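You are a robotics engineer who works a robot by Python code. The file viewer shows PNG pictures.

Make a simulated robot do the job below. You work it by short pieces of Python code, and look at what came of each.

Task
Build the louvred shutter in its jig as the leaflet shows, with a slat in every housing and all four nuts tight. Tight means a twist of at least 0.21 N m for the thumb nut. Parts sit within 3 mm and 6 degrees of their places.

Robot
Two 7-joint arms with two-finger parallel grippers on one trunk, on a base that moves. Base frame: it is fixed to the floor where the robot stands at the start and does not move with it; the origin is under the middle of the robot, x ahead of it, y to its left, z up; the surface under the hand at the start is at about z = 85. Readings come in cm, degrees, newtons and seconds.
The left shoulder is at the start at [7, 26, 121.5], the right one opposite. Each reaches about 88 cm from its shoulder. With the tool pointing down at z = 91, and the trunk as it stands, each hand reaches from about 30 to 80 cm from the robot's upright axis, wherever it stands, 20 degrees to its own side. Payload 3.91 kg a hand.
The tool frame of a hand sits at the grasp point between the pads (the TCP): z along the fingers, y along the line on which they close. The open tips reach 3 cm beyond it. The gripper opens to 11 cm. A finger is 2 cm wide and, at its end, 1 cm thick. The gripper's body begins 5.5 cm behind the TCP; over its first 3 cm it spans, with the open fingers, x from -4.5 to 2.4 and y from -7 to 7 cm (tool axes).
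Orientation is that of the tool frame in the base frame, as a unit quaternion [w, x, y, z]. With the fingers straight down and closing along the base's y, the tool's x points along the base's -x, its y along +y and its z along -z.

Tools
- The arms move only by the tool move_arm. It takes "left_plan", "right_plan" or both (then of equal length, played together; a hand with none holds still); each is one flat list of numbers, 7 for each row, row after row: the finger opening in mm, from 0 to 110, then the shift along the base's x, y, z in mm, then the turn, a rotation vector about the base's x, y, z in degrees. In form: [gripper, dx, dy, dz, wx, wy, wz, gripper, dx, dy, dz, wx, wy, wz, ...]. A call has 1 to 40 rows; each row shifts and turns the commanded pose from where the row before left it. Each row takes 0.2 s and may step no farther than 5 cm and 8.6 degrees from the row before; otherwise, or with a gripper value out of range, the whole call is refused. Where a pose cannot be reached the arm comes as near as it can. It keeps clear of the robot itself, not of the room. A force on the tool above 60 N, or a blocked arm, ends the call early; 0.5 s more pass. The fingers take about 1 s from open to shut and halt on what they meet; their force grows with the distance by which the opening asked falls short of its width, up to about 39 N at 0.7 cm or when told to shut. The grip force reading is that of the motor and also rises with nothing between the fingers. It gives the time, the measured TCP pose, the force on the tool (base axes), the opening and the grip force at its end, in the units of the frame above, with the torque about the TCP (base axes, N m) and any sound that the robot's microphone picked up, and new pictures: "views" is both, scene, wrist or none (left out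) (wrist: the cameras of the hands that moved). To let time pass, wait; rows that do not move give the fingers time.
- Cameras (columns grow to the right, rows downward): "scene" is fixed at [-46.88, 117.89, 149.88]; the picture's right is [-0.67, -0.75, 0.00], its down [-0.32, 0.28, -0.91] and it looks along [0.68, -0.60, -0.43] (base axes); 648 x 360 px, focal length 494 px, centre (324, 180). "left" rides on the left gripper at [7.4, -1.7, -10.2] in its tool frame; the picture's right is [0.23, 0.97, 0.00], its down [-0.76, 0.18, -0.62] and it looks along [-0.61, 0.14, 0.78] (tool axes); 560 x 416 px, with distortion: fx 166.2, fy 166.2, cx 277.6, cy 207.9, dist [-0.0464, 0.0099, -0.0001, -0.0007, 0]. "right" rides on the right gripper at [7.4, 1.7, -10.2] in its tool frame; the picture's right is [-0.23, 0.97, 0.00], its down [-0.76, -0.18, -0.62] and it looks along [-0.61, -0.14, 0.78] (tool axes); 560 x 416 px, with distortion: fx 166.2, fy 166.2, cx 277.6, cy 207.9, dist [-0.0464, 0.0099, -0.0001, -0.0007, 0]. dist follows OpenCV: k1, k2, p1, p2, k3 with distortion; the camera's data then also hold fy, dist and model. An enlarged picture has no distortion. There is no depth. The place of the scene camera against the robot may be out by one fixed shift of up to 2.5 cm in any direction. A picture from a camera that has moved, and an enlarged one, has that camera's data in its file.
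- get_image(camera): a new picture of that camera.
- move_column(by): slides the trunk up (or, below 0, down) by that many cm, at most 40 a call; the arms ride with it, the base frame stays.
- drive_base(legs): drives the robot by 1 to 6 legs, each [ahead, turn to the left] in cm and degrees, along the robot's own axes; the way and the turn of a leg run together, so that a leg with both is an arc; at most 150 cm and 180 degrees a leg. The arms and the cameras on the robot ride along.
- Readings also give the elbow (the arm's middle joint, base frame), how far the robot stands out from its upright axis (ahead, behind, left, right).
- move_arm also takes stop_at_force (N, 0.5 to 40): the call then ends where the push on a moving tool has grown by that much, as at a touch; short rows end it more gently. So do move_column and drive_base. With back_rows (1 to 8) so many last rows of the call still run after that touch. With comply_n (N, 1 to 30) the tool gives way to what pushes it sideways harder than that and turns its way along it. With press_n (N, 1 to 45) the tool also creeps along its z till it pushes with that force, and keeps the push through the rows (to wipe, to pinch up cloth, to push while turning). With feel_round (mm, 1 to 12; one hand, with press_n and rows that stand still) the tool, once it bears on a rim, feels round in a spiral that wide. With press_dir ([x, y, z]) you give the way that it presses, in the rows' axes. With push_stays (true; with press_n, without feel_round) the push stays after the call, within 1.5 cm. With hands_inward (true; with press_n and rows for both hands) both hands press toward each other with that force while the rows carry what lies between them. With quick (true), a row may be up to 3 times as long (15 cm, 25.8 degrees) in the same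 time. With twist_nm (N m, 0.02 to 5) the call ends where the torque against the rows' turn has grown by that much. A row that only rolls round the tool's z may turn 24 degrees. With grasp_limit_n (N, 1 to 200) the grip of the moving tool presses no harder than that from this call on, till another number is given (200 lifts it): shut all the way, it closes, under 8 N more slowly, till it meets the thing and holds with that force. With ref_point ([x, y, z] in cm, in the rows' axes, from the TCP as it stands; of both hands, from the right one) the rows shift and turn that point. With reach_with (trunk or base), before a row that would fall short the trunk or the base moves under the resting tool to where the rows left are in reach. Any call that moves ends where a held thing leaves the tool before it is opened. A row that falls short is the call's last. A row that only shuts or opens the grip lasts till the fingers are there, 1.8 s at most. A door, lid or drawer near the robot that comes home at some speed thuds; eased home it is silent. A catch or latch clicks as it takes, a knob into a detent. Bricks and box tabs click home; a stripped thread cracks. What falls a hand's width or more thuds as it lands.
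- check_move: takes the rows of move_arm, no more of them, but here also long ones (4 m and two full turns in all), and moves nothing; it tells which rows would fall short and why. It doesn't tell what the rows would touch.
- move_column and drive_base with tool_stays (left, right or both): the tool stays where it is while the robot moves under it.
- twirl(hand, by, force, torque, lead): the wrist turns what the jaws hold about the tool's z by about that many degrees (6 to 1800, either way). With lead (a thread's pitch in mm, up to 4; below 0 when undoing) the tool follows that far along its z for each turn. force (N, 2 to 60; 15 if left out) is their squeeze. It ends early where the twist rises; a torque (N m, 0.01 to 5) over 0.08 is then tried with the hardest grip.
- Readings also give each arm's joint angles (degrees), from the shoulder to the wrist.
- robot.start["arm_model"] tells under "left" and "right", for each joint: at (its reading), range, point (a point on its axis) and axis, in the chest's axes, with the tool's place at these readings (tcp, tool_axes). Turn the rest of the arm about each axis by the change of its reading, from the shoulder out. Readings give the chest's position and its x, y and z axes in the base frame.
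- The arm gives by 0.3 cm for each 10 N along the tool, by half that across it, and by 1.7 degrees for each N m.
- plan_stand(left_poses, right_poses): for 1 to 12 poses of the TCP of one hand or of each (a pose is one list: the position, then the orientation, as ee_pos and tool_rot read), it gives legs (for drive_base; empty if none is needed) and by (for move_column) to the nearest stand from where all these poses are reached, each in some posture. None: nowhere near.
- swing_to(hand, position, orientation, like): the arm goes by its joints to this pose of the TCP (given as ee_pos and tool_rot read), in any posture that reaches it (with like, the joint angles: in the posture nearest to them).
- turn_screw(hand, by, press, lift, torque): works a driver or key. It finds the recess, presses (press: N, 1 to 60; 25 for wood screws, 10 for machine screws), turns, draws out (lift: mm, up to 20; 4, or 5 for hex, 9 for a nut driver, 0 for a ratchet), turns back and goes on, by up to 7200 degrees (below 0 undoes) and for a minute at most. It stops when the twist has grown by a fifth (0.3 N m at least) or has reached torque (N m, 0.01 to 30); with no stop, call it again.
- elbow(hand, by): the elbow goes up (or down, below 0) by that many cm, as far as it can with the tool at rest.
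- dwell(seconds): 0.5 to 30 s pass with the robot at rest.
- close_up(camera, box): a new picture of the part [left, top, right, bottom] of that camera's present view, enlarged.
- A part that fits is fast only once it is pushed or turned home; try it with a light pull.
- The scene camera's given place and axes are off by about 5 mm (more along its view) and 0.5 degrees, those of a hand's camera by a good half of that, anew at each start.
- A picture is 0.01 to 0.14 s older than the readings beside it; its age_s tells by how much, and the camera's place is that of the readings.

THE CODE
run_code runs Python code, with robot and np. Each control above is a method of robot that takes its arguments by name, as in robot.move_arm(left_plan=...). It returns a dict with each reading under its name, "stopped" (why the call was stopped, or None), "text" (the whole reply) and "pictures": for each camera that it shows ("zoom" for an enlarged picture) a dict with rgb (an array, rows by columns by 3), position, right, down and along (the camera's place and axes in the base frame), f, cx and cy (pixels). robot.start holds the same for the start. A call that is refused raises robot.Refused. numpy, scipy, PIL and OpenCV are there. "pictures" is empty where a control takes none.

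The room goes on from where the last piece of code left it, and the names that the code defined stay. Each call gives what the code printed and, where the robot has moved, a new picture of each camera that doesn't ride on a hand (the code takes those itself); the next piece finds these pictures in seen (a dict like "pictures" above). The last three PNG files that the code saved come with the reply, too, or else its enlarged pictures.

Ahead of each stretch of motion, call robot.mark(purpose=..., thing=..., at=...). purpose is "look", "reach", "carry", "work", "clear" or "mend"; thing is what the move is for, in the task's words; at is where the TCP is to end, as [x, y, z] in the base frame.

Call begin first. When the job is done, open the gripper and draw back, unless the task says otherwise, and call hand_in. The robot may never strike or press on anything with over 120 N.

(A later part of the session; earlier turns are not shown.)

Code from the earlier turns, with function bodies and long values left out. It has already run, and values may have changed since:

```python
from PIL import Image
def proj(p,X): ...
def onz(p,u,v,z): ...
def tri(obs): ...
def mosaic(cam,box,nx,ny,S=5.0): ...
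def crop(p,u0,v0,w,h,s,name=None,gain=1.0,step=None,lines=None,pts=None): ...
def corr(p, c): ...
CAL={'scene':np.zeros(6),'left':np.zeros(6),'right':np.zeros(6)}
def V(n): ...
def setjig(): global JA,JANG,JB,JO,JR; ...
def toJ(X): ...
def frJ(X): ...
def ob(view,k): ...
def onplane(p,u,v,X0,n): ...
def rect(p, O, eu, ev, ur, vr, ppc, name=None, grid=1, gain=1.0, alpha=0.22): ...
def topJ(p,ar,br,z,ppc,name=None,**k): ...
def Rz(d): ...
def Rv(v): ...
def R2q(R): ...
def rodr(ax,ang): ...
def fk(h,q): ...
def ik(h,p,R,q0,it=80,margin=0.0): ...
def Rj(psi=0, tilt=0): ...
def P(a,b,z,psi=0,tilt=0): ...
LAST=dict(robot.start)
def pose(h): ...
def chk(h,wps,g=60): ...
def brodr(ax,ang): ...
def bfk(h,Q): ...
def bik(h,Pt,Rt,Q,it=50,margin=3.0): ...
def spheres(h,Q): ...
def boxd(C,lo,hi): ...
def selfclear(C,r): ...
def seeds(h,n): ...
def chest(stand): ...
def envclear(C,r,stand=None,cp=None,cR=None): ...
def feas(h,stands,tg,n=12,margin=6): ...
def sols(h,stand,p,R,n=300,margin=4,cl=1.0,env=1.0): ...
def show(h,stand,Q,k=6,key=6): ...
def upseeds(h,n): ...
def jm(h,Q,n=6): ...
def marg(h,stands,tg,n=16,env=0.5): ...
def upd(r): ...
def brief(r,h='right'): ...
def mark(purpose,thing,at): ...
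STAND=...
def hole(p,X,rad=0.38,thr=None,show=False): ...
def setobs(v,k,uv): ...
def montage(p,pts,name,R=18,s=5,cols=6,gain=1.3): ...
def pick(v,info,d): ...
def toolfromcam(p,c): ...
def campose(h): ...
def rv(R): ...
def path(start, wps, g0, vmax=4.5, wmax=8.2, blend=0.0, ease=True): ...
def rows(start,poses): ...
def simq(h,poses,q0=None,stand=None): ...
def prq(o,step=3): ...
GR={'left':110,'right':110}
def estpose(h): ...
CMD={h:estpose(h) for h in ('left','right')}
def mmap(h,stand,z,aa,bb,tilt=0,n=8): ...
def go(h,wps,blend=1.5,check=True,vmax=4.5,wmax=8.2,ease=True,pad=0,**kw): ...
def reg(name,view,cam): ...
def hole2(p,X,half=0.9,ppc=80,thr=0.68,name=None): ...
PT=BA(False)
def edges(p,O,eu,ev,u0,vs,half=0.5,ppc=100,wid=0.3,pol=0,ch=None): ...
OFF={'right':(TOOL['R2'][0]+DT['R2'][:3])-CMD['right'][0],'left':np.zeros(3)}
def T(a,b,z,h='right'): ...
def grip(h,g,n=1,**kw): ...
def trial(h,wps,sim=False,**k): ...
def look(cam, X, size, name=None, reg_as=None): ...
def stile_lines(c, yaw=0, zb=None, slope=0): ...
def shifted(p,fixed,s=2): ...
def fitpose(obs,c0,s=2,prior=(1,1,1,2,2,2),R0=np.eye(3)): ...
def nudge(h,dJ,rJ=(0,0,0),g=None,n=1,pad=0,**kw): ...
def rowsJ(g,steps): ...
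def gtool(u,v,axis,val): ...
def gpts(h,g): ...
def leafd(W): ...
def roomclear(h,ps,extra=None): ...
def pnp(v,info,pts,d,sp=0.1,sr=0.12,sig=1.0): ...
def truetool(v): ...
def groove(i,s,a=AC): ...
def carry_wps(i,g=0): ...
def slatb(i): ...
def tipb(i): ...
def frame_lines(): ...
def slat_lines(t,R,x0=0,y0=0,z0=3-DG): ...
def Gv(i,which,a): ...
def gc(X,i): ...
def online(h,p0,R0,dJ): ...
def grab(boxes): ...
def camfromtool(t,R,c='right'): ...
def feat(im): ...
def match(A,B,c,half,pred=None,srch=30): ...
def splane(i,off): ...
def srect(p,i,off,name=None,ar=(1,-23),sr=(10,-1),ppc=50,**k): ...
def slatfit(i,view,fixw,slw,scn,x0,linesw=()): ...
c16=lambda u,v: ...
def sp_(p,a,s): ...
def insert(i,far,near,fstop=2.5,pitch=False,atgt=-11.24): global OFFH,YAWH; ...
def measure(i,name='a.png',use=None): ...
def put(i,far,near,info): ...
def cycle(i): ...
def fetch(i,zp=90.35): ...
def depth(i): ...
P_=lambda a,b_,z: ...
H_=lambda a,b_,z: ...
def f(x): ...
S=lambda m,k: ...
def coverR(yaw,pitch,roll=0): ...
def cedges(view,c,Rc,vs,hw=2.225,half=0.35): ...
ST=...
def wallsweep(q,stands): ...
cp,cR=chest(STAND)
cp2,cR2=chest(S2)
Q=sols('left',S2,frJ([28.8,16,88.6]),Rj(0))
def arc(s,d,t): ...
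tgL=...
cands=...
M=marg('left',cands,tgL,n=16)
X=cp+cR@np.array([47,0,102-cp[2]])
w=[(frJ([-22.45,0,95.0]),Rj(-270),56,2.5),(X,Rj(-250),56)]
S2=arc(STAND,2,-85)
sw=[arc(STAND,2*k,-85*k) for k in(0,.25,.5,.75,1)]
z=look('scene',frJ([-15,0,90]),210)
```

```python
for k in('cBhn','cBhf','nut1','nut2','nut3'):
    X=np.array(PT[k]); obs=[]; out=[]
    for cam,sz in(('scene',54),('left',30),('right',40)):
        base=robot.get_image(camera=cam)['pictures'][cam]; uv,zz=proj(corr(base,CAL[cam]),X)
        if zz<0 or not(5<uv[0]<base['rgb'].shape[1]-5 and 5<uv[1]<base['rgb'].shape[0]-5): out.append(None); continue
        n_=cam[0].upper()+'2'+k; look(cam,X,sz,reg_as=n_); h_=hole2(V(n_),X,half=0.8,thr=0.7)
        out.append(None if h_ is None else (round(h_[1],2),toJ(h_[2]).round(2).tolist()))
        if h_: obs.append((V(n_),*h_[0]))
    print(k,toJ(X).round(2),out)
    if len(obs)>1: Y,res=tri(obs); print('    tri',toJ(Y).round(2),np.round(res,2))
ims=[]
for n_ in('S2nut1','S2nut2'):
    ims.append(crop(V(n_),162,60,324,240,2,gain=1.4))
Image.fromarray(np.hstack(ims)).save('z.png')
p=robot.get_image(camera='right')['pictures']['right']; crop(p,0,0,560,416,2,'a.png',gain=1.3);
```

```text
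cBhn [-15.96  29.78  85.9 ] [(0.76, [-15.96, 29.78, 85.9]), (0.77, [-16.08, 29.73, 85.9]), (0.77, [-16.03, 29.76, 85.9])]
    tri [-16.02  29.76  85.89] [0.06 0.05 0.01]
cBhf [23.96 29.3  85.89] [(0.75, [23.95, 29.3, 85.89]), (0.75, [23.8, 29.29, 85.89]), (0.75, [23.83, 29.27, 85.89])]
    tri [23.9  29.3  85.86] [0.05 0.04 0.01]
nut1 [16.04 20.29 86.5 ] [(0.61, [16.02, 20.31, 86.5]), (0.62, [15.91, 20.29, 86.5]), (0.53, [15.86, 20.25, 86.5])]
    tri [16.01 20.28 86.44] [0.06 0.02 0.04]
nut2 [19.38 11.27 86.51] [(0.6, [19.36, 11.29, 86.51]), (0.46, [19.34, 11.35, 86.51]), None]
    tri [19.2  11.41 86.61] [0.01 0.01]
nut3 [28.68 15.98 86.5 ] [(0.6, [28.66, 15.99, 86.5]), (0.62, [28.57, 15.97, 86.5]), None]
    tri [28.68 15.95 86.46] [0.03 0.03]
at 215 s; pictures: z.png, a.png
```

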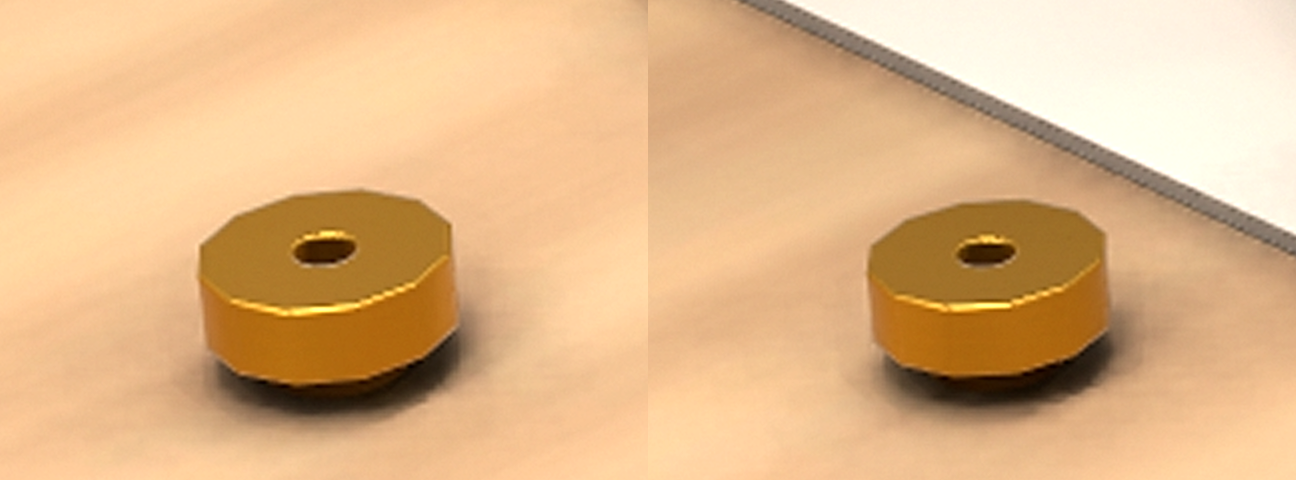

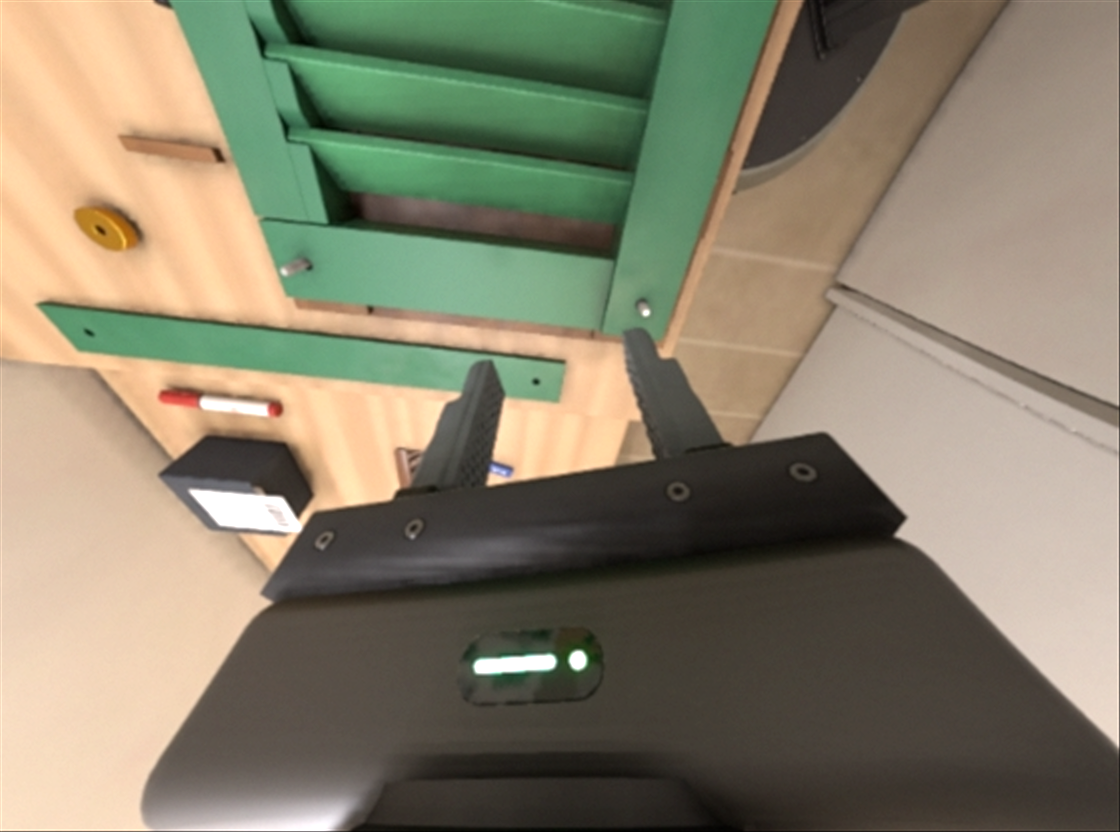

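```python
mark('reach','cover strip',frJ([3.96,29.53,88.2]))
r=upd(robot.drive_base(legs=[[2,-85]])); print(r['text'])
x_,y_,hd=r['robot x, y, heading']; pj=toJ([x_,y_,0]); STAND0=STAND; STAND=(pj[0],pj[1],hd-JANG,19.8); print(STAND)
for h_ in('left','right'):
    CMD[h_]=estpose(h_); print(h_,toJ(CMD[h_][0]).round(2),(rv(CMD[h_][1]@Rj(0).T)@JR).round(1))
p=robot.get_image(camera='right')['pictures']['right']; A=crop(p,0,0,560,416,1.2,gain=1.3,pts=None)
p=robot.get_image(camera='left')['pictures']['left']; B=crop(p,0,0,560,416,1.2,gain=1.3); Image.fromarray(np.hstack([B,A])).save('a.png')
```

```text
clock: 219.6
left_ee_pos: [55.88, 26.02, 128.5]
left_tool_rot: [0.001, 0.29, 0.957, 0.001]
left_contact_force: [0.7, 0.7, 0.5]
left_wrist_torque: [-0.03, -0.04, 0.0]
left_gripper_width: 10.99
left_finger_force: 0.0
left_joint angles: [124.6, 49.3, -113.0, 118.1, -83.4, 21.2, 155.5]
left_elbow: [52.9, 49.8, 155.81]
right_ee_pos: [37.68, -3.88, 102.09]
right_tool_rot: [0.001, -0.272, 0.962, -0.001]
right_contact_force: [0.2, 0.9, 0.4]
right_wrist_torque: [-0.02, -0.01, 0.02]
right_gripper_width: 5.6
right_finger_force: 0.0
right_joint angles: [84.8, -1.8, -111.0, 87.0, -68.9, -4.3, 113.6]
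right_elbow: [23.74, -20.57, 137.5]
trunk travel left (down, up): [-92.9, 1.1]
robot x, y, heading: [-1.1, 22.79, -33.9]
stands out: [52.9, 28.4, 60.5, 32.3]
chest position: [-1.08, 22.35, 141.99]
chest axes: [[0.8313, -0.5559, -0.0001], [0.5559, 0.8313, -0.0006], [0.0004, 0.0005, 1.0]]
(-48.581068112490804, -12.058476486447756, -41.611260501726285, 19.8)
left [  8.34 -16.53 128.48] [  0.1  -0.  -41.5]
right [-13.8  -43.7  102.12] [-0.1 -0.1 23.9]
at 220 s; pictures: scene, a.png
```

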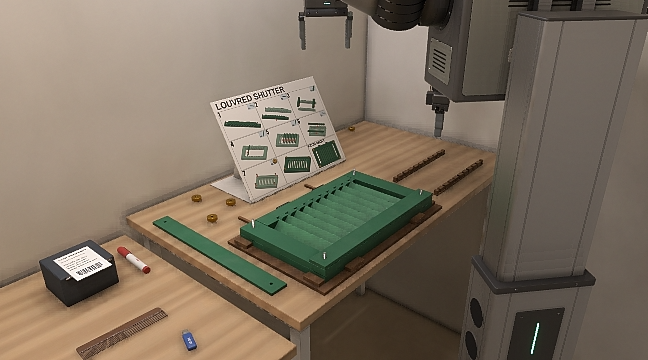

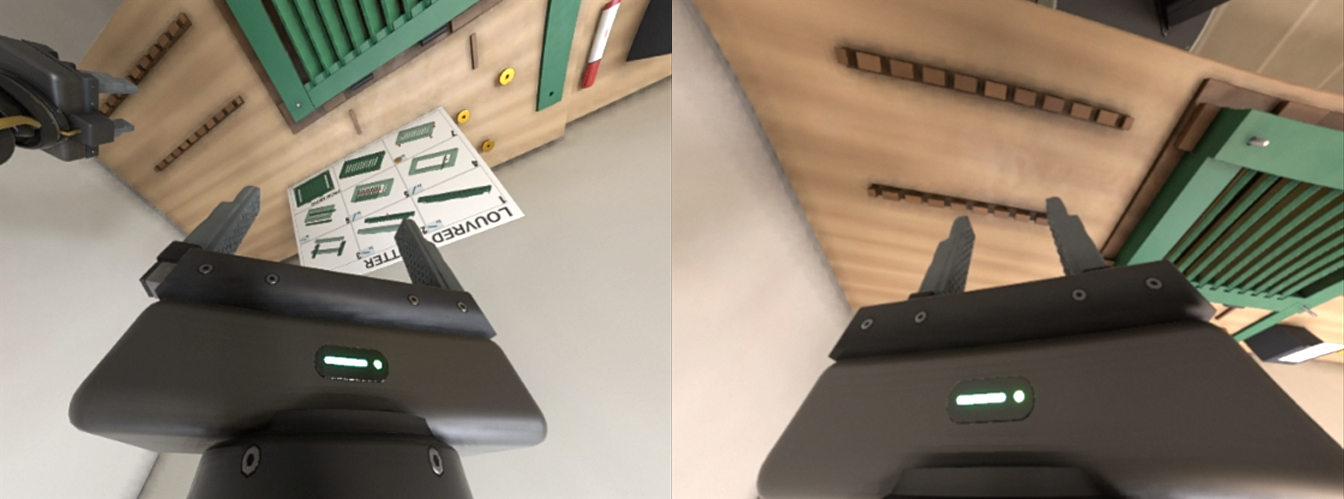

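```python
for k in('cBhf','nut1','nut3'):
    X=np.array(PT[k]); n_='L3'+k; look('left',X,24,reg_as=n_); h_=hole2(V(n_),X,half=0.8,thr=0.7); print(k,toJ(X).round(2),None if h_ is None else (round(h_[1],2),toJ(h_[2]).round(2)))
look('left',frJ(ST['FR']),24,reg_as='L3FR'); topJ(V('L3FR'),(-2,2),(-22,-18),91.49,100,'a.png',gain=1.3)
RB=Rj(-0.68); GR['left']=110
wB=[(frJ([4.6,24.5,101.0]),Rj(-5),64),(frJ([3.96,29.4,95.0]),RB,58),(frJ([3.96,29.53,91.0]),RB,58,2.0)]
print(trial('left',wB,sim=True,blend=0.9)); print(roomclear('left',path(CMD['left'],wB,110,blend=0.9)))
print(chk('left',[(frJ([3.96,29.53,91]),RB),(frJ([3.96,29.53,88.2]),RB),(frJ([3.96,29.53,95.5]),RB),(frJ([0,18,96]),Rj(-45)),(frJ([0,0,96]),Rj(-90)),(frJ([0,0,92.2]),Rj(-90))])['text'])
for k in('nut1','nut2','nut3'):
    n_=toJ(PT[k]); print(k,[(psi,roomclear('left',[(frJ([n_[0],n_[1],88.55]),Rj(psi),42)])) for psi in range(-180,180,20)])
```

```text
cBhf [23.96 29.3  85.89] (0.77, array([24.06, 29.5 , 85.89]))
nut1 [16.04 20.29 86.5 ] (0.75, array([16.11, 20.45, 86.5 ]))
nut3 [28.68 15.98 86.5 ] (0.68, array([28.78, 16.14, 86.5 ]))
0 [ 126.   51. -116.  121.  -82.   21.  157.] err 0.02 self 14.4 env 22.5 [  9.   9. 155.]
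3 [ 127.   70. -125.  133.  -82.    9.  161.] err 0.00 self 16.4 env 24.1 [  7.  20. 149.]
6 [ 135.   87. -145.  131.  -82.   -5.  154.] err 1.82 self 17.3 env 24.9 [  2.  28. 142.]
9 [  90.  107. -113.  121.  -70.  -12.  133.] err 0.00 self 17.1 env 24.6 [ -8.  36. 140.]
12 [  91.  111. -133.  103.  -49.   -9.  119.] err 0.01 self 16.9 env 19.7 [-11.  37. 139.]
15 [  76.   97. -145.   95.  -21.   -3.  126.] err 0.00 self 17.3 env 14.0 [ -4.  33. 140.]
16 rows: left hand would fall short: row 7, 8, 9, 10, 11, 12, 13 (row 7: joint 3, 5 at its end (1 is at the shoulder); short by 3.5 cm and 3.0 degrees; another posture of the arm 
(17.0, 23.34)
every row is in reach
nut1 [(-180, (7.22, 10.46)), (-160, (7.3, 11.08)), (-140, (7.04, 12.93)), (-120, (7.9, 15.26)), (-100, (7.91, 15.38)), (-80, (8.49, 15.38)), (-60, (7.99, 15.26)), (-40, (7.97, 15.86)), (-20, (7.09, 16.09)), (0, (7.22, 16.66)), (20, (7.3, 16.09)), (40, (7.04, 15.86)), (60, (6.68, 15.26)), (80, (3.5, 15.38)), (100, (2.73, 15.38)), (120, (3.35, 12.83)), (140, (5.74, 10.74)), (160, (7.09, 9.92))]
nut2 [(-180, (-0.26, 7.12)), (-160, (-0.21, 7.73)), (-140, (-0.26, 9.58)), (-120, (-0.16, 11.91)), (-100, (-0.27, 12.04)), (-80, (-0.21, 12.04)), (-60, (-0.2, 11.91)), (-40, (-0.11, 12.51)), (-20, (-0.05, 12.74)), (0, (-0.26, 13.32)), (20, (-0.21, 12.74)), (40, (-0.26, 12.51)), (60, (0.26, 11.91)), (80, (-0.14, 12.04)), (100, (-0.28, 12.04)), (120, (-0.25, 9.49)), (140, (-0.08, 7.39)), (160, (-0.05, 6.57))]
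nut3 [(-180, (4.42, -2.18)), (-160, (4.14, -1.56)), (-140, (3.66, 0.28)), (-120, (4.11, 2.61)), (-100, (4.87, 2.74)), (-80, (4.55, 2.74)), (-60, (3.8, 2.61)), (-40, (3.75, 3.21)), (-20, (4.44, 3.44)), (0, (4.42, 4.02)), (20, (1.97, 3.44)), (40, (-0.25, 3.21)), (60, (0.12, 2.61)), (80, (2.2, 2.74)), (100, (4.55, 2.74)), (120, (3.8, 0.19)), (140, (3.75, -1.9)), (160, (4.44, -2.73))]
at 220 s; pictures: scene, a.png
```

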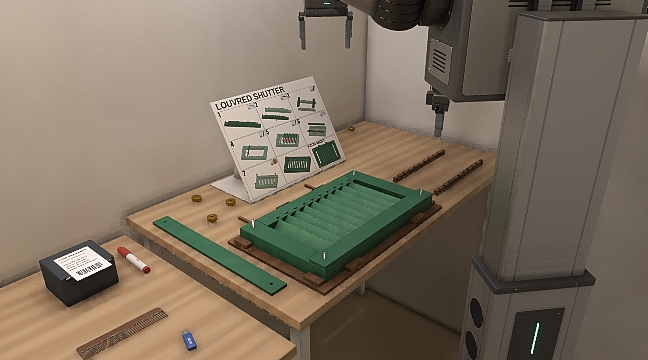

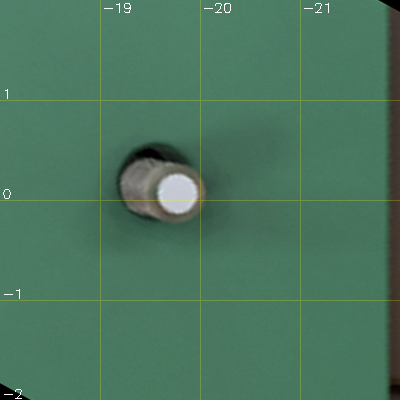

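```python
for mid,psi in [((8,-2,108),-30),((7,5,104),-20),((10,8,106),-20),((2,-3,104),-30),((9,12,102),-15),((12,5,112),-20)]:
    w=[(frJ(mid),Rj(psi),80),(frJ([4.2,28,96.0]),RB,58),(frJ([3.96,29.53,94.0]),RB,58),(frJ([3.96,29.53,91.0]),RB,58,2.0)]
    ps=path(CMD['left'],w,110,blend=1.5); o=simq('left',ps)
    print(mid,trial('left',w,blend=1.5)[:130],o[-1][0].round(0),'max err %.2f'%max(x[1] for x in o),roomclear('left',ps))
Q=sols('left',STAND,frJ([3.96,29.53,93]),RB); Q=Q[(Q[:,2]<0)&(np.abs(Q[:,5])<60)]; show('left',STAND,Q,k=8,key=2)
Q=sols('left',STAND,frJ([0,0,95]),Rj(-90)); Q=Q[(Q[:,2]<0)&(np.abs(Q[:,5])<60)]; show('left',STAND,Q,k=5,key=2)
```

```text
(8, -2, 108) 16 rows: every row is in reach [ 125.  125. -145.   90.  -65.  -19.  101.] max err 0.02 (12.12, 23.17)
(7, 5, 104) 16 rows: every row is in reach [  76.   97. -145.   95.  -21.   -3.  126.] max err 0.01 (12.35, 23.25)
(10, 8, 106) 16 rows: every row is in reach [ 125.  125. -145.   90.  -65.  -19.  101.] max err 0.01 (11.7, 22.4)
(2, -3, 104) 17 rows: every row is in reach [  76.   97. -145.   95.  -21.   -3.  126.] max err 0.01 (14.35, 23.6)
(9, 12, 102) 16 rows: every row is in reach [ 125.  125. -145.   90.  -65.  -19.  101.] max err 0.01 (11.9, 23.11)
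(12, 5, 112) 16 rows: every row is in reach [ 125.  125. -145.   90.  -65.  -19.  101.] max err 0.02 (12.08, 20.77)
   [ 117.  121. -143.   94.  -61.  -15.  107.] elbowJ [-15.  38. 131.] self 16.0 env 16.0
   [ 118.  121. -143.   94.  -62.  -16.  106.] elbowJ [-15.  38. 131.] self 16.0 env 16.0
   [ 126.  127. -138.   92.  -72.  -22.  102.] elbowJ [-17.  37. 127.] self 15.4 env 16.0
   [  62.   99. -129.   98.  -23.   -3.  126.] elbowJ [ -4.  34. 141.] self 17.3 env 16.0
   [  37.   97. -110.   99.  -17.   -2.  129.] elbowJ [ -2.  32. 142.] self 17.4 env 16.0
   [ 16.  97. -93.  99. -13.  -2. 131.] elbowJ [ -1.  31. 142.] self 17.4 env 16.0
   [-26.  98. -59.  99.  -5.  -1. 135.] elbowJ [  1.  29. 143.] self 17.4 env 16.0
   [-62. 105. -37.  99.  10.  -2. 142.] elbowJ [  5.  25. 143.] self 17.1 env 16.0
   [  87.   63. -143.  124.  -40.  -29.   90.] elbowJ [ 10.  15. 138.] self 15.9 env 18.0
   [  71.   69. -119.  124.  -52.  -30.   88.] elbowJ [  8.  19. 135.] self 16.3 env 18.0
   [ 44.  71. -83. 124. -65. -31.  86.] elbowJ [  5.  21. 131.] self 16.4 env 18.0
   [ 19.  67. -48. 123. -80. -33.  85.] elbowJ [  2.  23. 126.] self 16.1 env 18.0
   [ 18.  66. -46. 123. -80. -33.  85.] elbowJ [  2.  23. 126.] self 16.1 env 18.0
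at 220 s; pictures: scene
```

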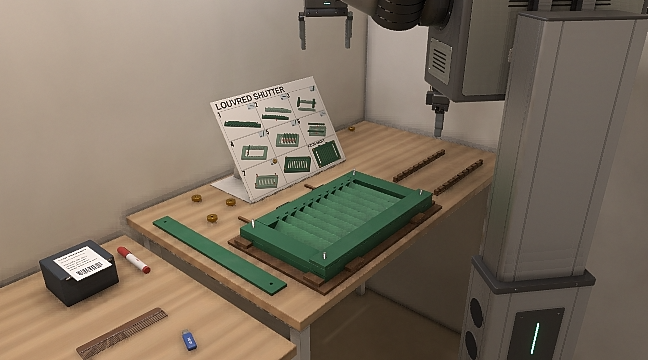

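```python
Xh=frJ([3.96,29.53,97.0]); Q=sols('left',STAND,Xh,RB,n=600); Q=Q[(np.abs(Q[:,5])<60)&(Q[:,1]<92)&(Q[:,0]<100)&(Q[:,2]<60)]; show('left',STAND,Q,k=10,key=4)
def jpath(h,q1,n=9,q0=None,g=110):
    q0=np.array(LAST[h+'_joint angles'],float) if q0 is None else np.array(q0,float); cp,cR=chest(STAND); Qs=np.array([q0+(q1-q0)*s for s in np.linspace(0,1,n)])
    p,R,_,_=bfk(h,Qs); C,r=spheres(h,Qs); sc=selfclear(C,r); ec=envclear(C,r,STAND)
    for i in range(n):
        P=cp+cR@p[i]; print('  ',toJ(P).round(0),'lean %.0f'%np.degrees(np.arccos(-(cR@R[i])[2,2])),'elbow',toJ(cp+cR@C[i,3]).round(0),'self %.0f env %.0f'%(sc[i],ec[i]),roomclear(h,[(P,cR@R[i],g)]))
qs=Q[np.argmin(np.abs(Q[:,4]+48))]; print(qs.round(0)); jpath('left',qs)
w=[(frJ([3.96,29.53,88.2]),RB,58),(frJ([3.96,29.53,95.5]),RB,0),(frJ([0,18,96]),Rj(-45),0),(frJ([0,0,96]),Rj(-90),0),(frJ([0,0,92.2]),Rj(-90),0)]
prq(simq('left',path((Xh,RB),w,110),q0=qs))
```

```text
[-57.  53.  50.  97. -80. -21. 106.] elbowJ [-18.  37. 128.] self 15.5 env 20.0
   [-57.  53.  50.  97. -80. -21. 106.] elbowJ [-18.  37. 128.] self 15.5 env 20.0
   [-58.  53.  50.  98. -79. -20. 106.] elbowJ [-17.  37. 128.] self 15.5 env 20.0
   [-58.  53.  50.  98. -79. -20. 106.] elbowJ [-17.  37. 128.] self 15.5 env 20.0
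   [-58.  53.  50.  98. -79. -20. 106.] elbowJ [-17.  37. 129.] self 15.5 env 20.0
   [-58.  53.  50.  98. -78. -20. 107.] elbowJ [-17.  38. 129.] self 15.5 env 20.0
   [-59.  54.  49.  98. -78. -20. 107.] elbowJ [-17.  38. 129.] self 15.6 env 20.0
   [-60.  54.  49.  98. -77. -19. 107.] elbowJ [-17.  38. 129.] self 15.6 env 20.0
   [-61.  54.  49.  98. -76. -19. 107.] elbowJ [-17.  38. 130.] self 15.6 env 20.0
   [-62.  55.  49.  98. -75. -18. 108.] elbowJ [-17.  38. 130.] self 15.7 env 20.0
[-62.  55.  49.  98. -75. -18. 108.]
   [  8. -16. 128.] lean 0 elbow [  9.   8. 156.] self 14 env 22 (20.57, 22.94)
   [  5. -21. 122.] lean 12 elbow [ 11.   6. 146.] self 14 env 20 (19.37, 24.14)
   [  2. -24. 116.] lean 24 elbow [ 11.   6. 137.] self 14 env 20 (18.98, 23.97)
   [  1. -24. 111.] lean 34 elbow [  9.   9. 128.] self 14 env 20 (17.15, 23.52)
   [  2. -20. 105.] lean 39 elbow [  4.  14. 122.] self 15 env 17 (14.28, 23.29)
   [  3. -13.  99.] lean 38 elbow [ -2.  21. 119.] self 15 env 14 (11.36, 23.91)
   [ 4. -1. 94.] lean 30 elbow [ -8.  28. 119.] self 15 env 14 (9.05, 25.65)
   [ 4. 14. 93.] lean 17 elbow [-13.  34. 123.] self 15 env 15 (11.48, 27.61)
   [ 4. 30. 97.] lean 0 elbow [-17.  38. 130.] self 16 env 20 (19.63, 28.72)
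0 [-59.  55.  44.  95. -72. -19. 105.] err 0.00 self 15.6 env 17.8 [-17.  37. 129.]
3 [-59.  55.  43.  95. -71. -19. 105.] err 0.00 self 15.7 env 17.5 [-17.  37. 129.]
6 [-60.  57.  40. 108. -72. -22.  98.] err 0.00 self 15.9 env 18.7 [-16.  37. 130.]
9 [-56.  62.  30. 119. -71. -27.  90.] err 0.00 self 16.3 env 19.0 [-12.  36. 130.]
12 [-23.  71.  -6. 124. -75. -31.  89.] err 0.00 self 16.7 env 19.0 [ -4.  31. 128.]
15 [ 14.  64. -41. 122. -82. -34.  83.] err 0.00 self 16.0 env 17.4 [  1.  23. 124.]
16 [ 12.  63. -41. 118. -78. -36.  78.] err 0.00 self 15.8 env 15.2 [  0.  23. 123.]
at 220 s; pictures: none, as the robot has not moved
```

```python
w=[(frJ([7,5,104]),Rj(-20),80),(frJ([4.2,28,96.0]),RB,58),(frJ([3.96,29.6,94.0]),RB,58),(frJ([3.96,29.6,90.6]),RB,58,2.0)]
print(chk('left',[(a_,b_) for a_,b_,*_ in w]+[(frJ([3.96,29.53,88.2]),RB),(frJ([3.96,29.53,95.5]),RB),(frJ([0,18,96]),Rj(-45)),(frJ([0,0,96]),Rj(-90)),(frJ([0,0,92.2]),Rj(-90))])['text'])
mark('reach','cover strip',frJ([3.96,29.53,88.2]))
r=go('left',w,blend=1.5)
m=mosaic('left',[140,30,410,260],2,2,S=4); reg('LB1',m,'left'); Image.fromarray(np.clip(m['rgb']*1.3,0,255).astype(np.uint8)).save('a.png')
print(toJ(estpose('left')[0]).round(2),(rv(estpose('left')[1]@RB.T)@JR).round(2))
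v=V('LB1'); c=frJ([3.96,29.53,85.89]); Rc=coverR(-90.675,0); vs=np.array([8,6,4,1,-2,-4,-6,-8]); e=cedges(v,c,Rc,vs); print(e.round(2),e.mean(0).round(2),(e[0]-e[1]).round(2), (Rc.T@JR).round(2))
z=look('scene',frJ([3.96,29.53,88]),80,reg_as='Sb'); t1,R1e=estpose('left')
crop(V('Sb'),0,0,648,360,2,'z.png',gain=1.3,pts=[t1+R1e@np.array([sx_,sy_,3.0]) for sx_ in(-1,1) for sy_ in(-3.95,-2.9,2.9,3.95)]);
```

```text
every row is in reach
stopped: None | t 223.7 | J [ 3.92 29.73 90.5 ] F [0.6, -0.5, -0.3] T [-0.01, 0.04, -0.02] w 5.82 gf 0.1 q [69.2, 92.7, -145.1, 92.6, -14.3, -1.3, 129.1]
left joints allow a turn about the tool's z of: [300.0, -40.0]
[ 3.89 29.62 90.53] [-0.09  0.42  0.2 ]
[[ 2.36  2.15  2.1   2.1   2.11  2.1   2.1   2.1 ]
 [-2.35 -2.27 -2.28 -2.29 -2.28 -2.29 -2.29 -2.29]] [ 0.01 -0.06 -0.09 -0.09 -0.09 -0.09 -0.09 -0.1 ] [4.71 4.42 4.37 4.38 4.4  4.39 4.39 4.39] [[-0.01 -1.    0.  ]
 [ 1.   -0.01  0.  ]
 [ 0.    0.    1.  ]]
at 224 s; pictures: scene, a.png, z.png
```

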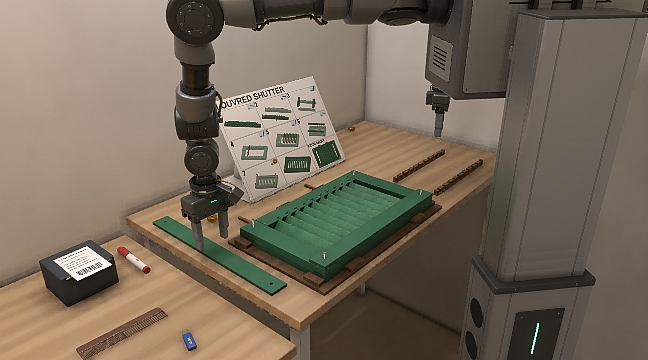

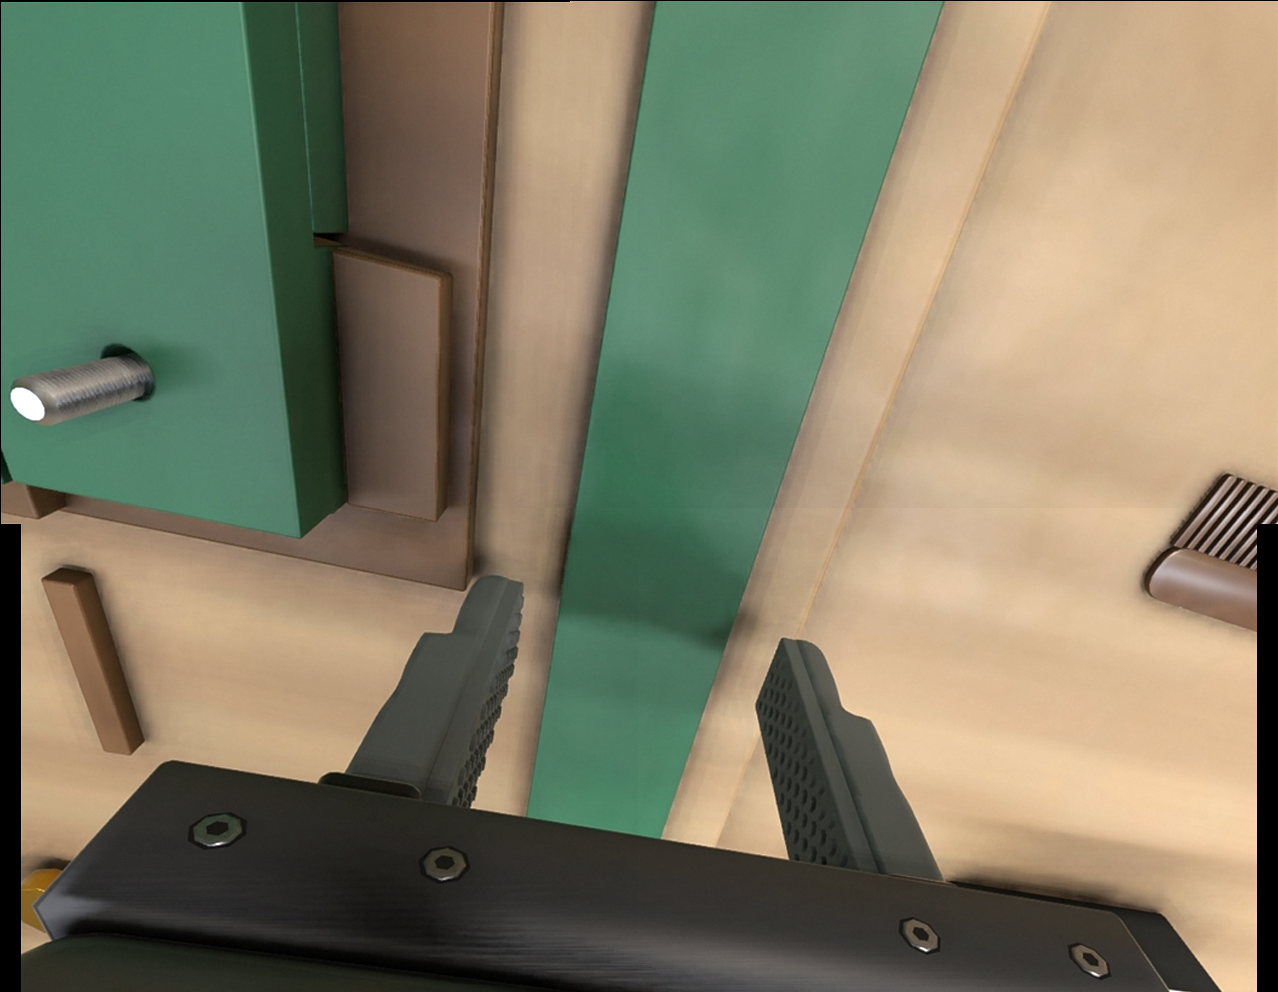

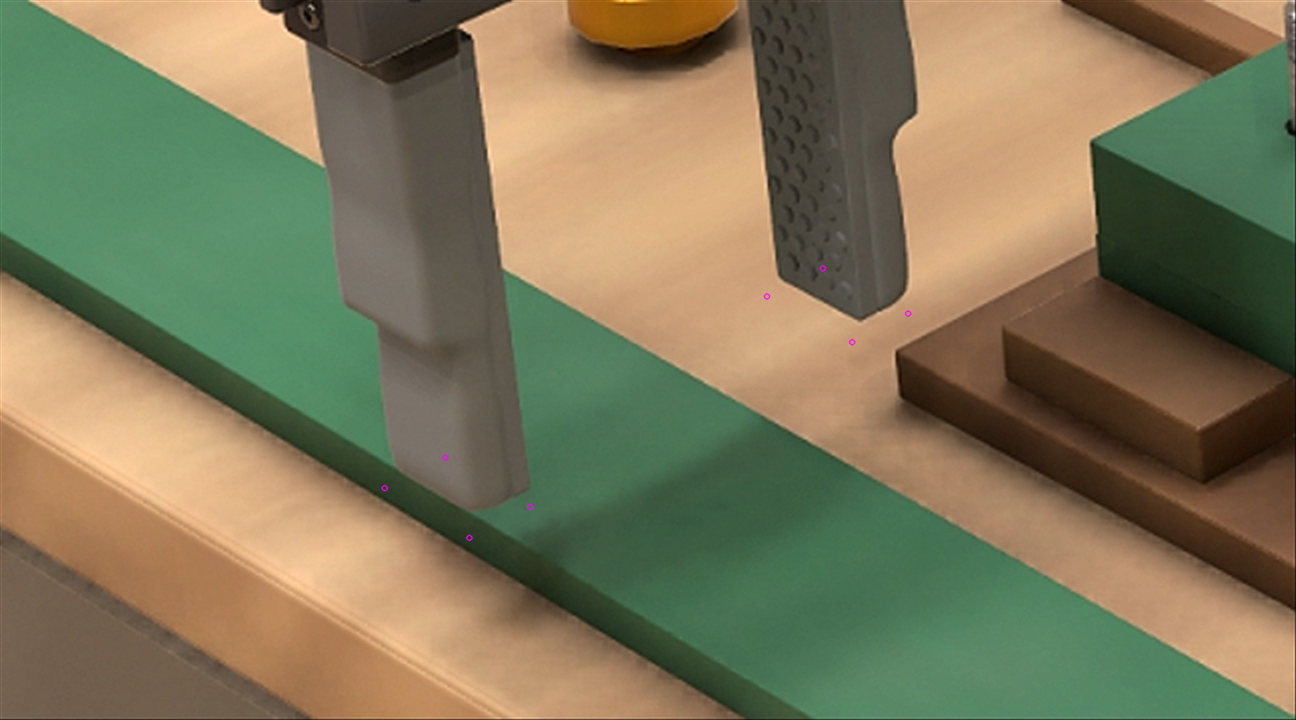

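```python
t1,R1e=truetool('LB1'); v=V('LB1'); s_=V('Sb')
tipw=[((1,-2.91,3),(523,583)),((1,2.91,3),(783,639)),((-1,2.91,3),(756,706))]
for m_,uv in tipw: print('wrist',m_,(proj(v,t1+R1e@np.array(m_))[0]-uv).round(1))
tips=[((-1,-2.91,3),(390,137)),((1,-2.91,3),(430,160)),((1,2.91,3),(264,244))]
for m_,uv in tips: print('scene',m_,(proj(s_,t1+R1e@np.array(m_))[0]-uv).round(1))
print('stud',(proj(v,frJ(ST['FL']))[0]-(29,403)).round(1), toJ(onz(v,29,403,91.49)).round(2))
print('corner',toJ(onz(v,300,537,89.37)).round(2),toJ(onz(s_,1093/2,143/2,89.37)).round(2),'jig',toJ(onz(v,466,588,85.92)).round(2),toJ(onz(s_,897/2,352/2,85.92)).round(2))
# same check for the right hand, for comparison
vr=V('RA1'); tr,Rr=truetool('RA1')
for m_,uv in [((1,-2.89,3),(474,655)),((1,2.89,3),(746,595)),((-1,-2.89,3),(503,722))]: print('right wrist',m_,(proj(vr,tr+Rr@np.array(m_))[0]-uv).round(1))
print(CAL)
z=look('scene',t1+R1e@np.array([0,0,1.]),54,reg_as='Sc'); crop(V('Sc'),0,0,648,360,2,'z.png',gain=1.3,pts=[t1+R1e@np.array([sx_,sy_,3.0]) for sx_ in(-1,1) for sy_ in(-2.91,2.91)]);
```

```text
wrist (1, -2.91, 3) [ 4.2 -0.9]
wrist (1, 2.91, 3) [-4.4 -3.8]
wrist (-1, 2.91, 3) [-4.7 -0.5]
scene (-1, -2.91, 3) [-6.5 10.9]
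scene (1, -2.91, 3) [-3.9 10.7]
scene (1, 2.91, 3) [0.5 9.3]
stud [-28.2  -2.5] [-0.05 20.33 91.49]
corner [ 2.03 22.75 89.37] [ 2.05 22.58 89.37] jig [ 4.06 25.1  85.92] [ 4.25 24.89 85.92]
right wrist (1, -2.89, 3) [ 5.3 -5.3]
right wrist (1, 2.89, 3) [-4.8 -1.5]
right wrist (-1, -2.89, 3) [5.  0.2]
{'scene': array([-0.42858692, -0.47840826,  1.37781016,  0.21925423,  0.09760078,  0.16152991]), 'left': array([ 0.09377841,  0.33406914, -0.57708103, -0.24101942, -0.19609545,  0.23269478]), 'right': array([-0.21094361,  0.00719696,  0.14086941,  0.17447065, -0.10368391,  0.00354625])}
at 224 s; pictures: z.png
```

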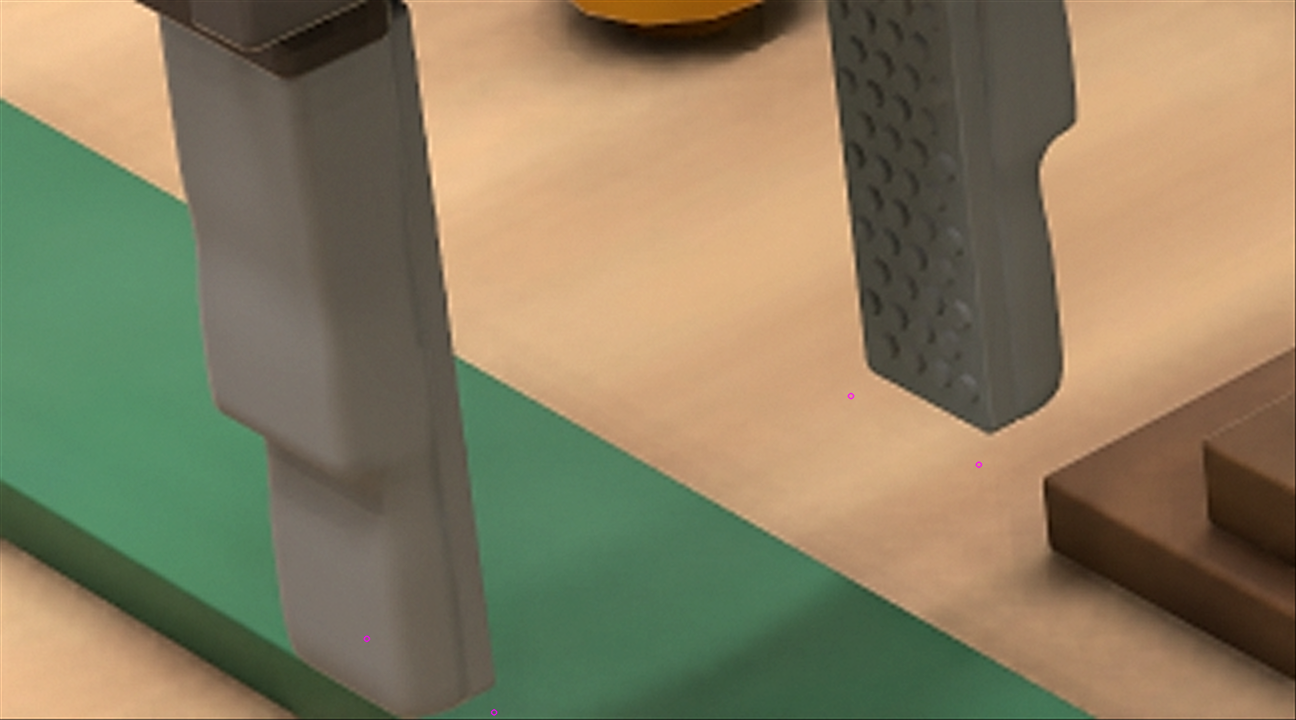

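```python
OFF['left']=JR@np.array([-0.1,-0.1,0.32])
steps=[((0.08,0,-0.6),(0,-0.2,-0.1)),((0.05,0,-0.7),(0,-0.2,-0.1)),((0,0,-0.6),(0,0,0)),((0,0,-0.45),(0,0,0)),((0,0,-0.27),(0,0,0))]
r=upd(robot.move_arm(left_plan=rowsJ(58,steps),stop_at_force=3)); brief(r,'left'); GR['left']=58
e=estpose('left'); print(toJ(e[0]+OFF['left']).round(2),(rv(e[1]@RB.T)@JR).round(2))
if toJ(e[0]+OFF['left'])[2]<88.35:
    r=grip('left',0)
CMD['left']=estpose('left'); t1,R1e=CMD['left']; t1=t1+OFF['left']; print(toJ(t1).round(2),(rv(R1e@RB.T)@JR).round(2))
z=look('scene',t1+R1e@np.array([0,0,1.5]),54,reg_as='Sc'); crop(V('Sc'),0,0,648,360,2,'z.png',gain=1.3,pts=[t1+R1e@np.array([sx_,sy_,3.0]) for sx_ in(-1,1) for sy_ in(-2.28,2.28)])
m=mosaic('left',[140,30,410,260],2,2,S=4); reg('LB2',m,'left'); Image.fromarray(np.clip(m['rgb']*1.3,0,255).astype(np.uint8)).save('a.png')
for k in('cBhn','cBhf'):
    X=np.array(PT[k]); look('scene',X,54,reg_as='Sd'); h_=hole2(V('Sd'),X,half=0.8,thr=0.7); print(k,h_ and toJ(h_[2]).round(2))
```

```text
stopped: None | t 225.3 | J [ 4.04 29.7  87.91] F [0.5, -0.8, 3.2] T [0.14, 0.04, 0.02] w 5.82 gf 0.1 q [62.6, 86.6, -147.7, 88.9, -4.7, -0.7, 133.5]
[ 3.89 29.59 88.25] [-0.05 -0.37 -0.25]
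stopped: None | t 226.2 | J [ 4.11 29.72 88.03] F [0.5, -0.4, -0.8] T [0.04, -0.19, -0.08] w 4.41 gf 38.7 q [62.7, 86.5, -147.6, 88.9, -4.9, -0.7, 133.5]
[ 4.02 29.57 88.3 ] [-0.02 -0.26 -0.23]
cBhn [-15.89  29.91  85.9 ]
cBhf [24.03 29.27 85.89]
at 226 s; pictures: scene, z.png, a.png
```

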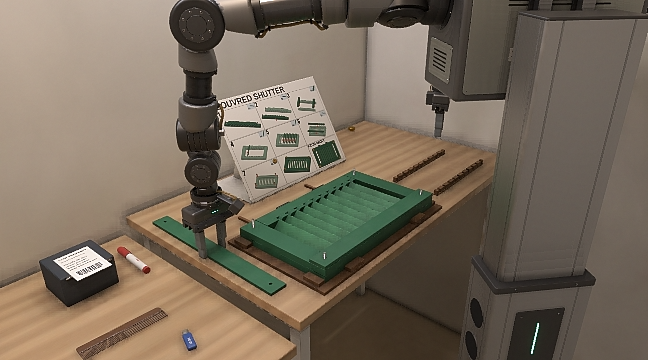

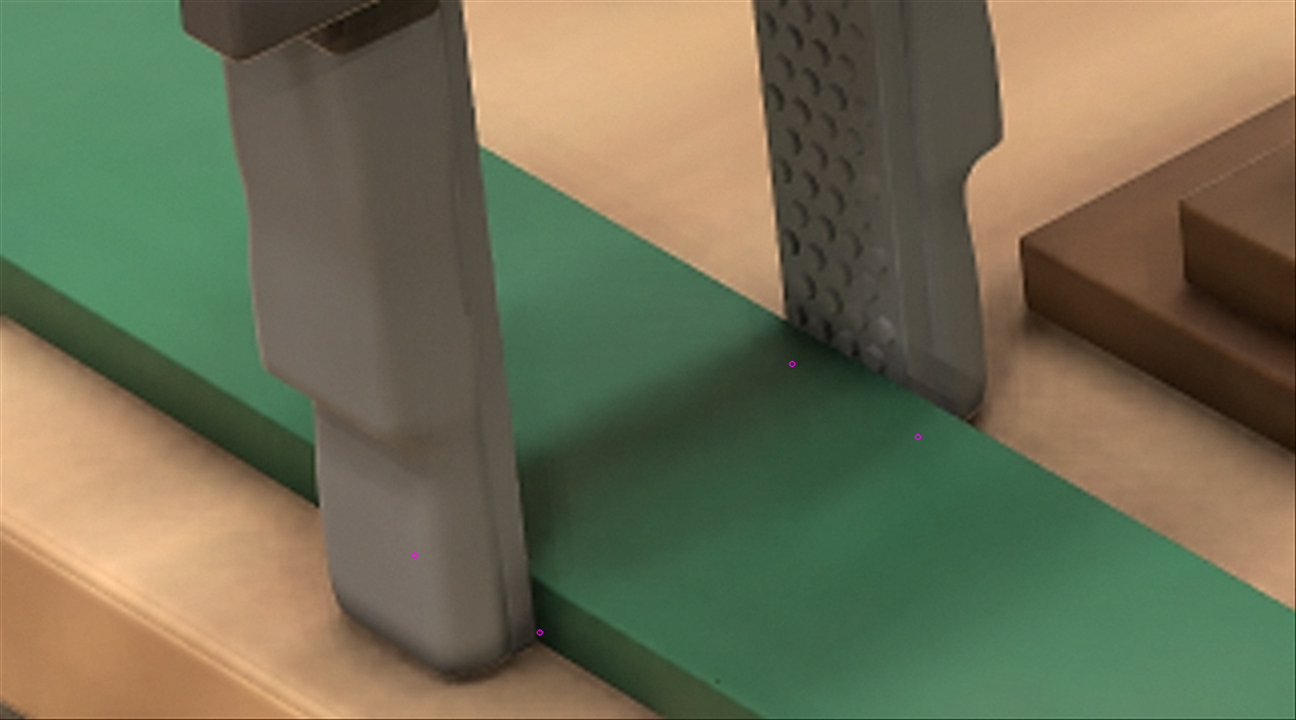

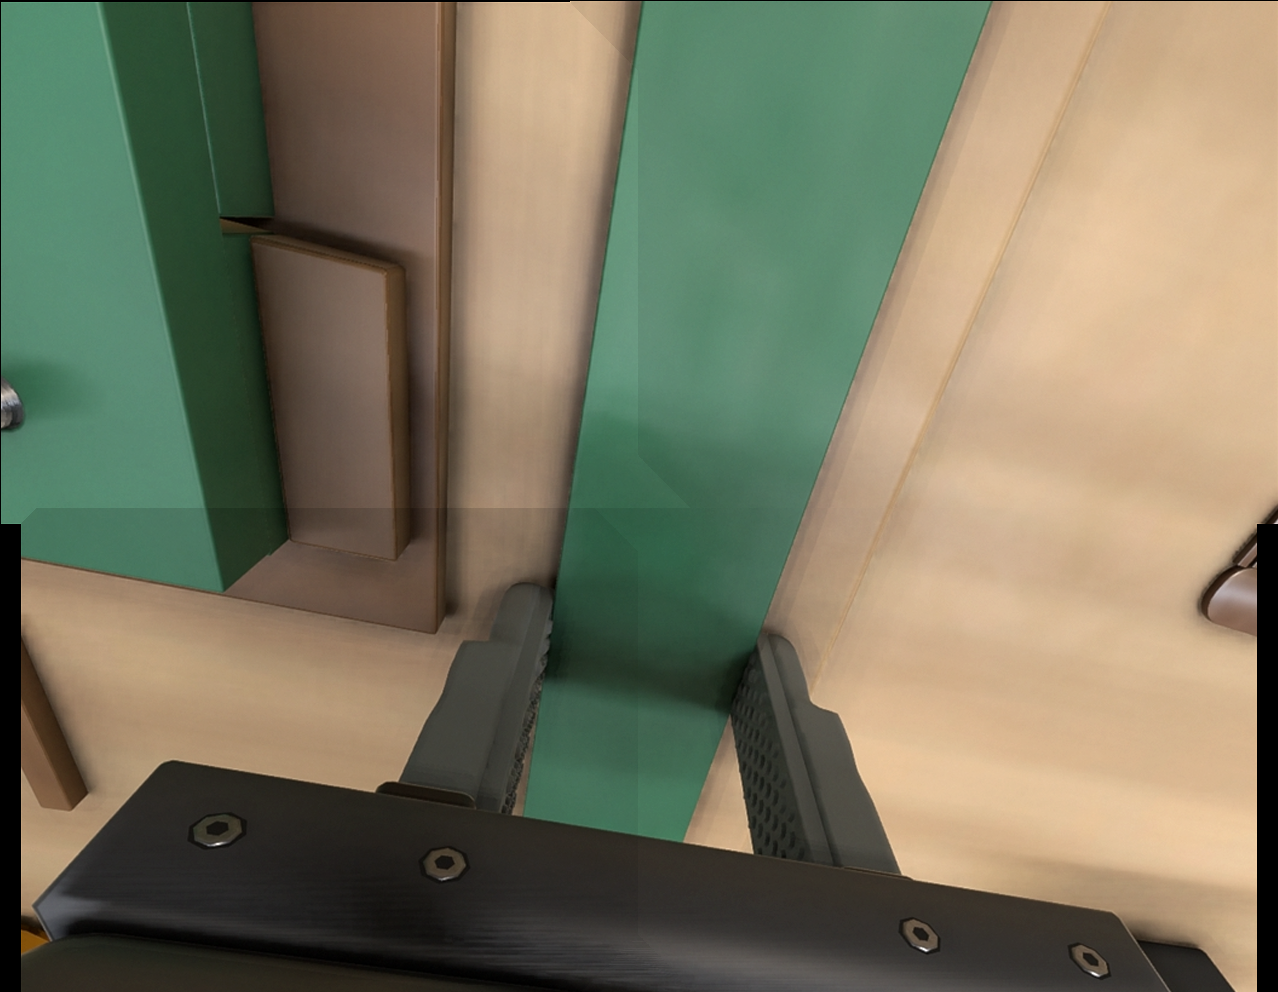

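```python
p0,R0=CMD['left']; RZ=lambda d: Rz(d)@R0
strip=np.array([[x_,y_,z_] for x_ in np.linspace(-22.5,22.5,19) for y_ in(-2.25,2.25) for z_ in(2.3,3.1)])
TL=lambda a,b,z: T(a,b,z,'left')
w=[(p0+[0,0,2.0],R0,0,1.5),(TL(3,27.5,96.0),RZ(-4),0,3.2),(TL(-0.5,17,97.0),RZ(-48),0),(TL(0,1.2,97.0),RZ(-89.08),0),(TL(0,0.05,96.5),RZ(-89.08),0,1.5),(TL(0,0.05,95.0),RZ(-89.08),0,0.7)]
ps=path(CMD['left'],w,0,blend=0.6,vmax=4.0,wmax=7); print(trial('left',w,sim=True,blend=0.6,vmax=4.0,wmax=7),roomclear('left',ps,strip))
# height of the strip over frame and studs on the way
for p_,R_,g_ in ps:
    Jc=((p_+OFF['left']+strip@R_.T)-JO)@JR; over=(Jc[:,1]<23.5)&(Jc[:,0]<3.5)&(Jc[:,0]>-26); print(round(float(Jc[over,2].min()),1) if over.any() else '-',end=' ')
```

```text
0 [  66.   90. -145.   92.  -11.   -2.  131.] err 0.01 self 17.4 env 11.7 [ -1.  31. 138.]
3 [  71.  105. -129.  105.  -33.   -8.  120.] err 0.00 self 17.2 env 18.4 [ -7.  35. 142.]
6 [  70.  103. -126.  114.  -36.  -15.  107.] err 0.00 self 17.2 env 19.2 [ -6.  35. 142.]
9 [  69.   99. -124.  121.  -38.  -22.   96.] err 0.00 self 17.3 env 19.6 [ -4.  33. 141.]
12 [  71.   88. -122.  126.  -45.  -28.   91.] err 0.00 self 17.3 env 19.7 [  1.  29. 138.]
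15 [  73.   74. -120.  127.  -53.  -29.   88.] err 0.00 self 16.7 env 19.7 [  6.  22. 136.]
18 [  72.   69. -120.  124.  -51.  -30.   87.] err 0.01 self 16.3 env 18.0 [  8.  19. 135.]
19 [  71.   69. -120.  124.  -51.  -30.   87.] err 0.00 self 16.3 env 17.7 [  8.  19. 135.]
20 rows: every row is in reach (-0.23, 10.64)
- - - - 93.1 93.2 93.4 93.5 93.7 93.8 93.9 93.8 93.8 93.8 93.8 93.8 93.5 92.8 92.1 91.8
at 226 s; pictures: scene
```

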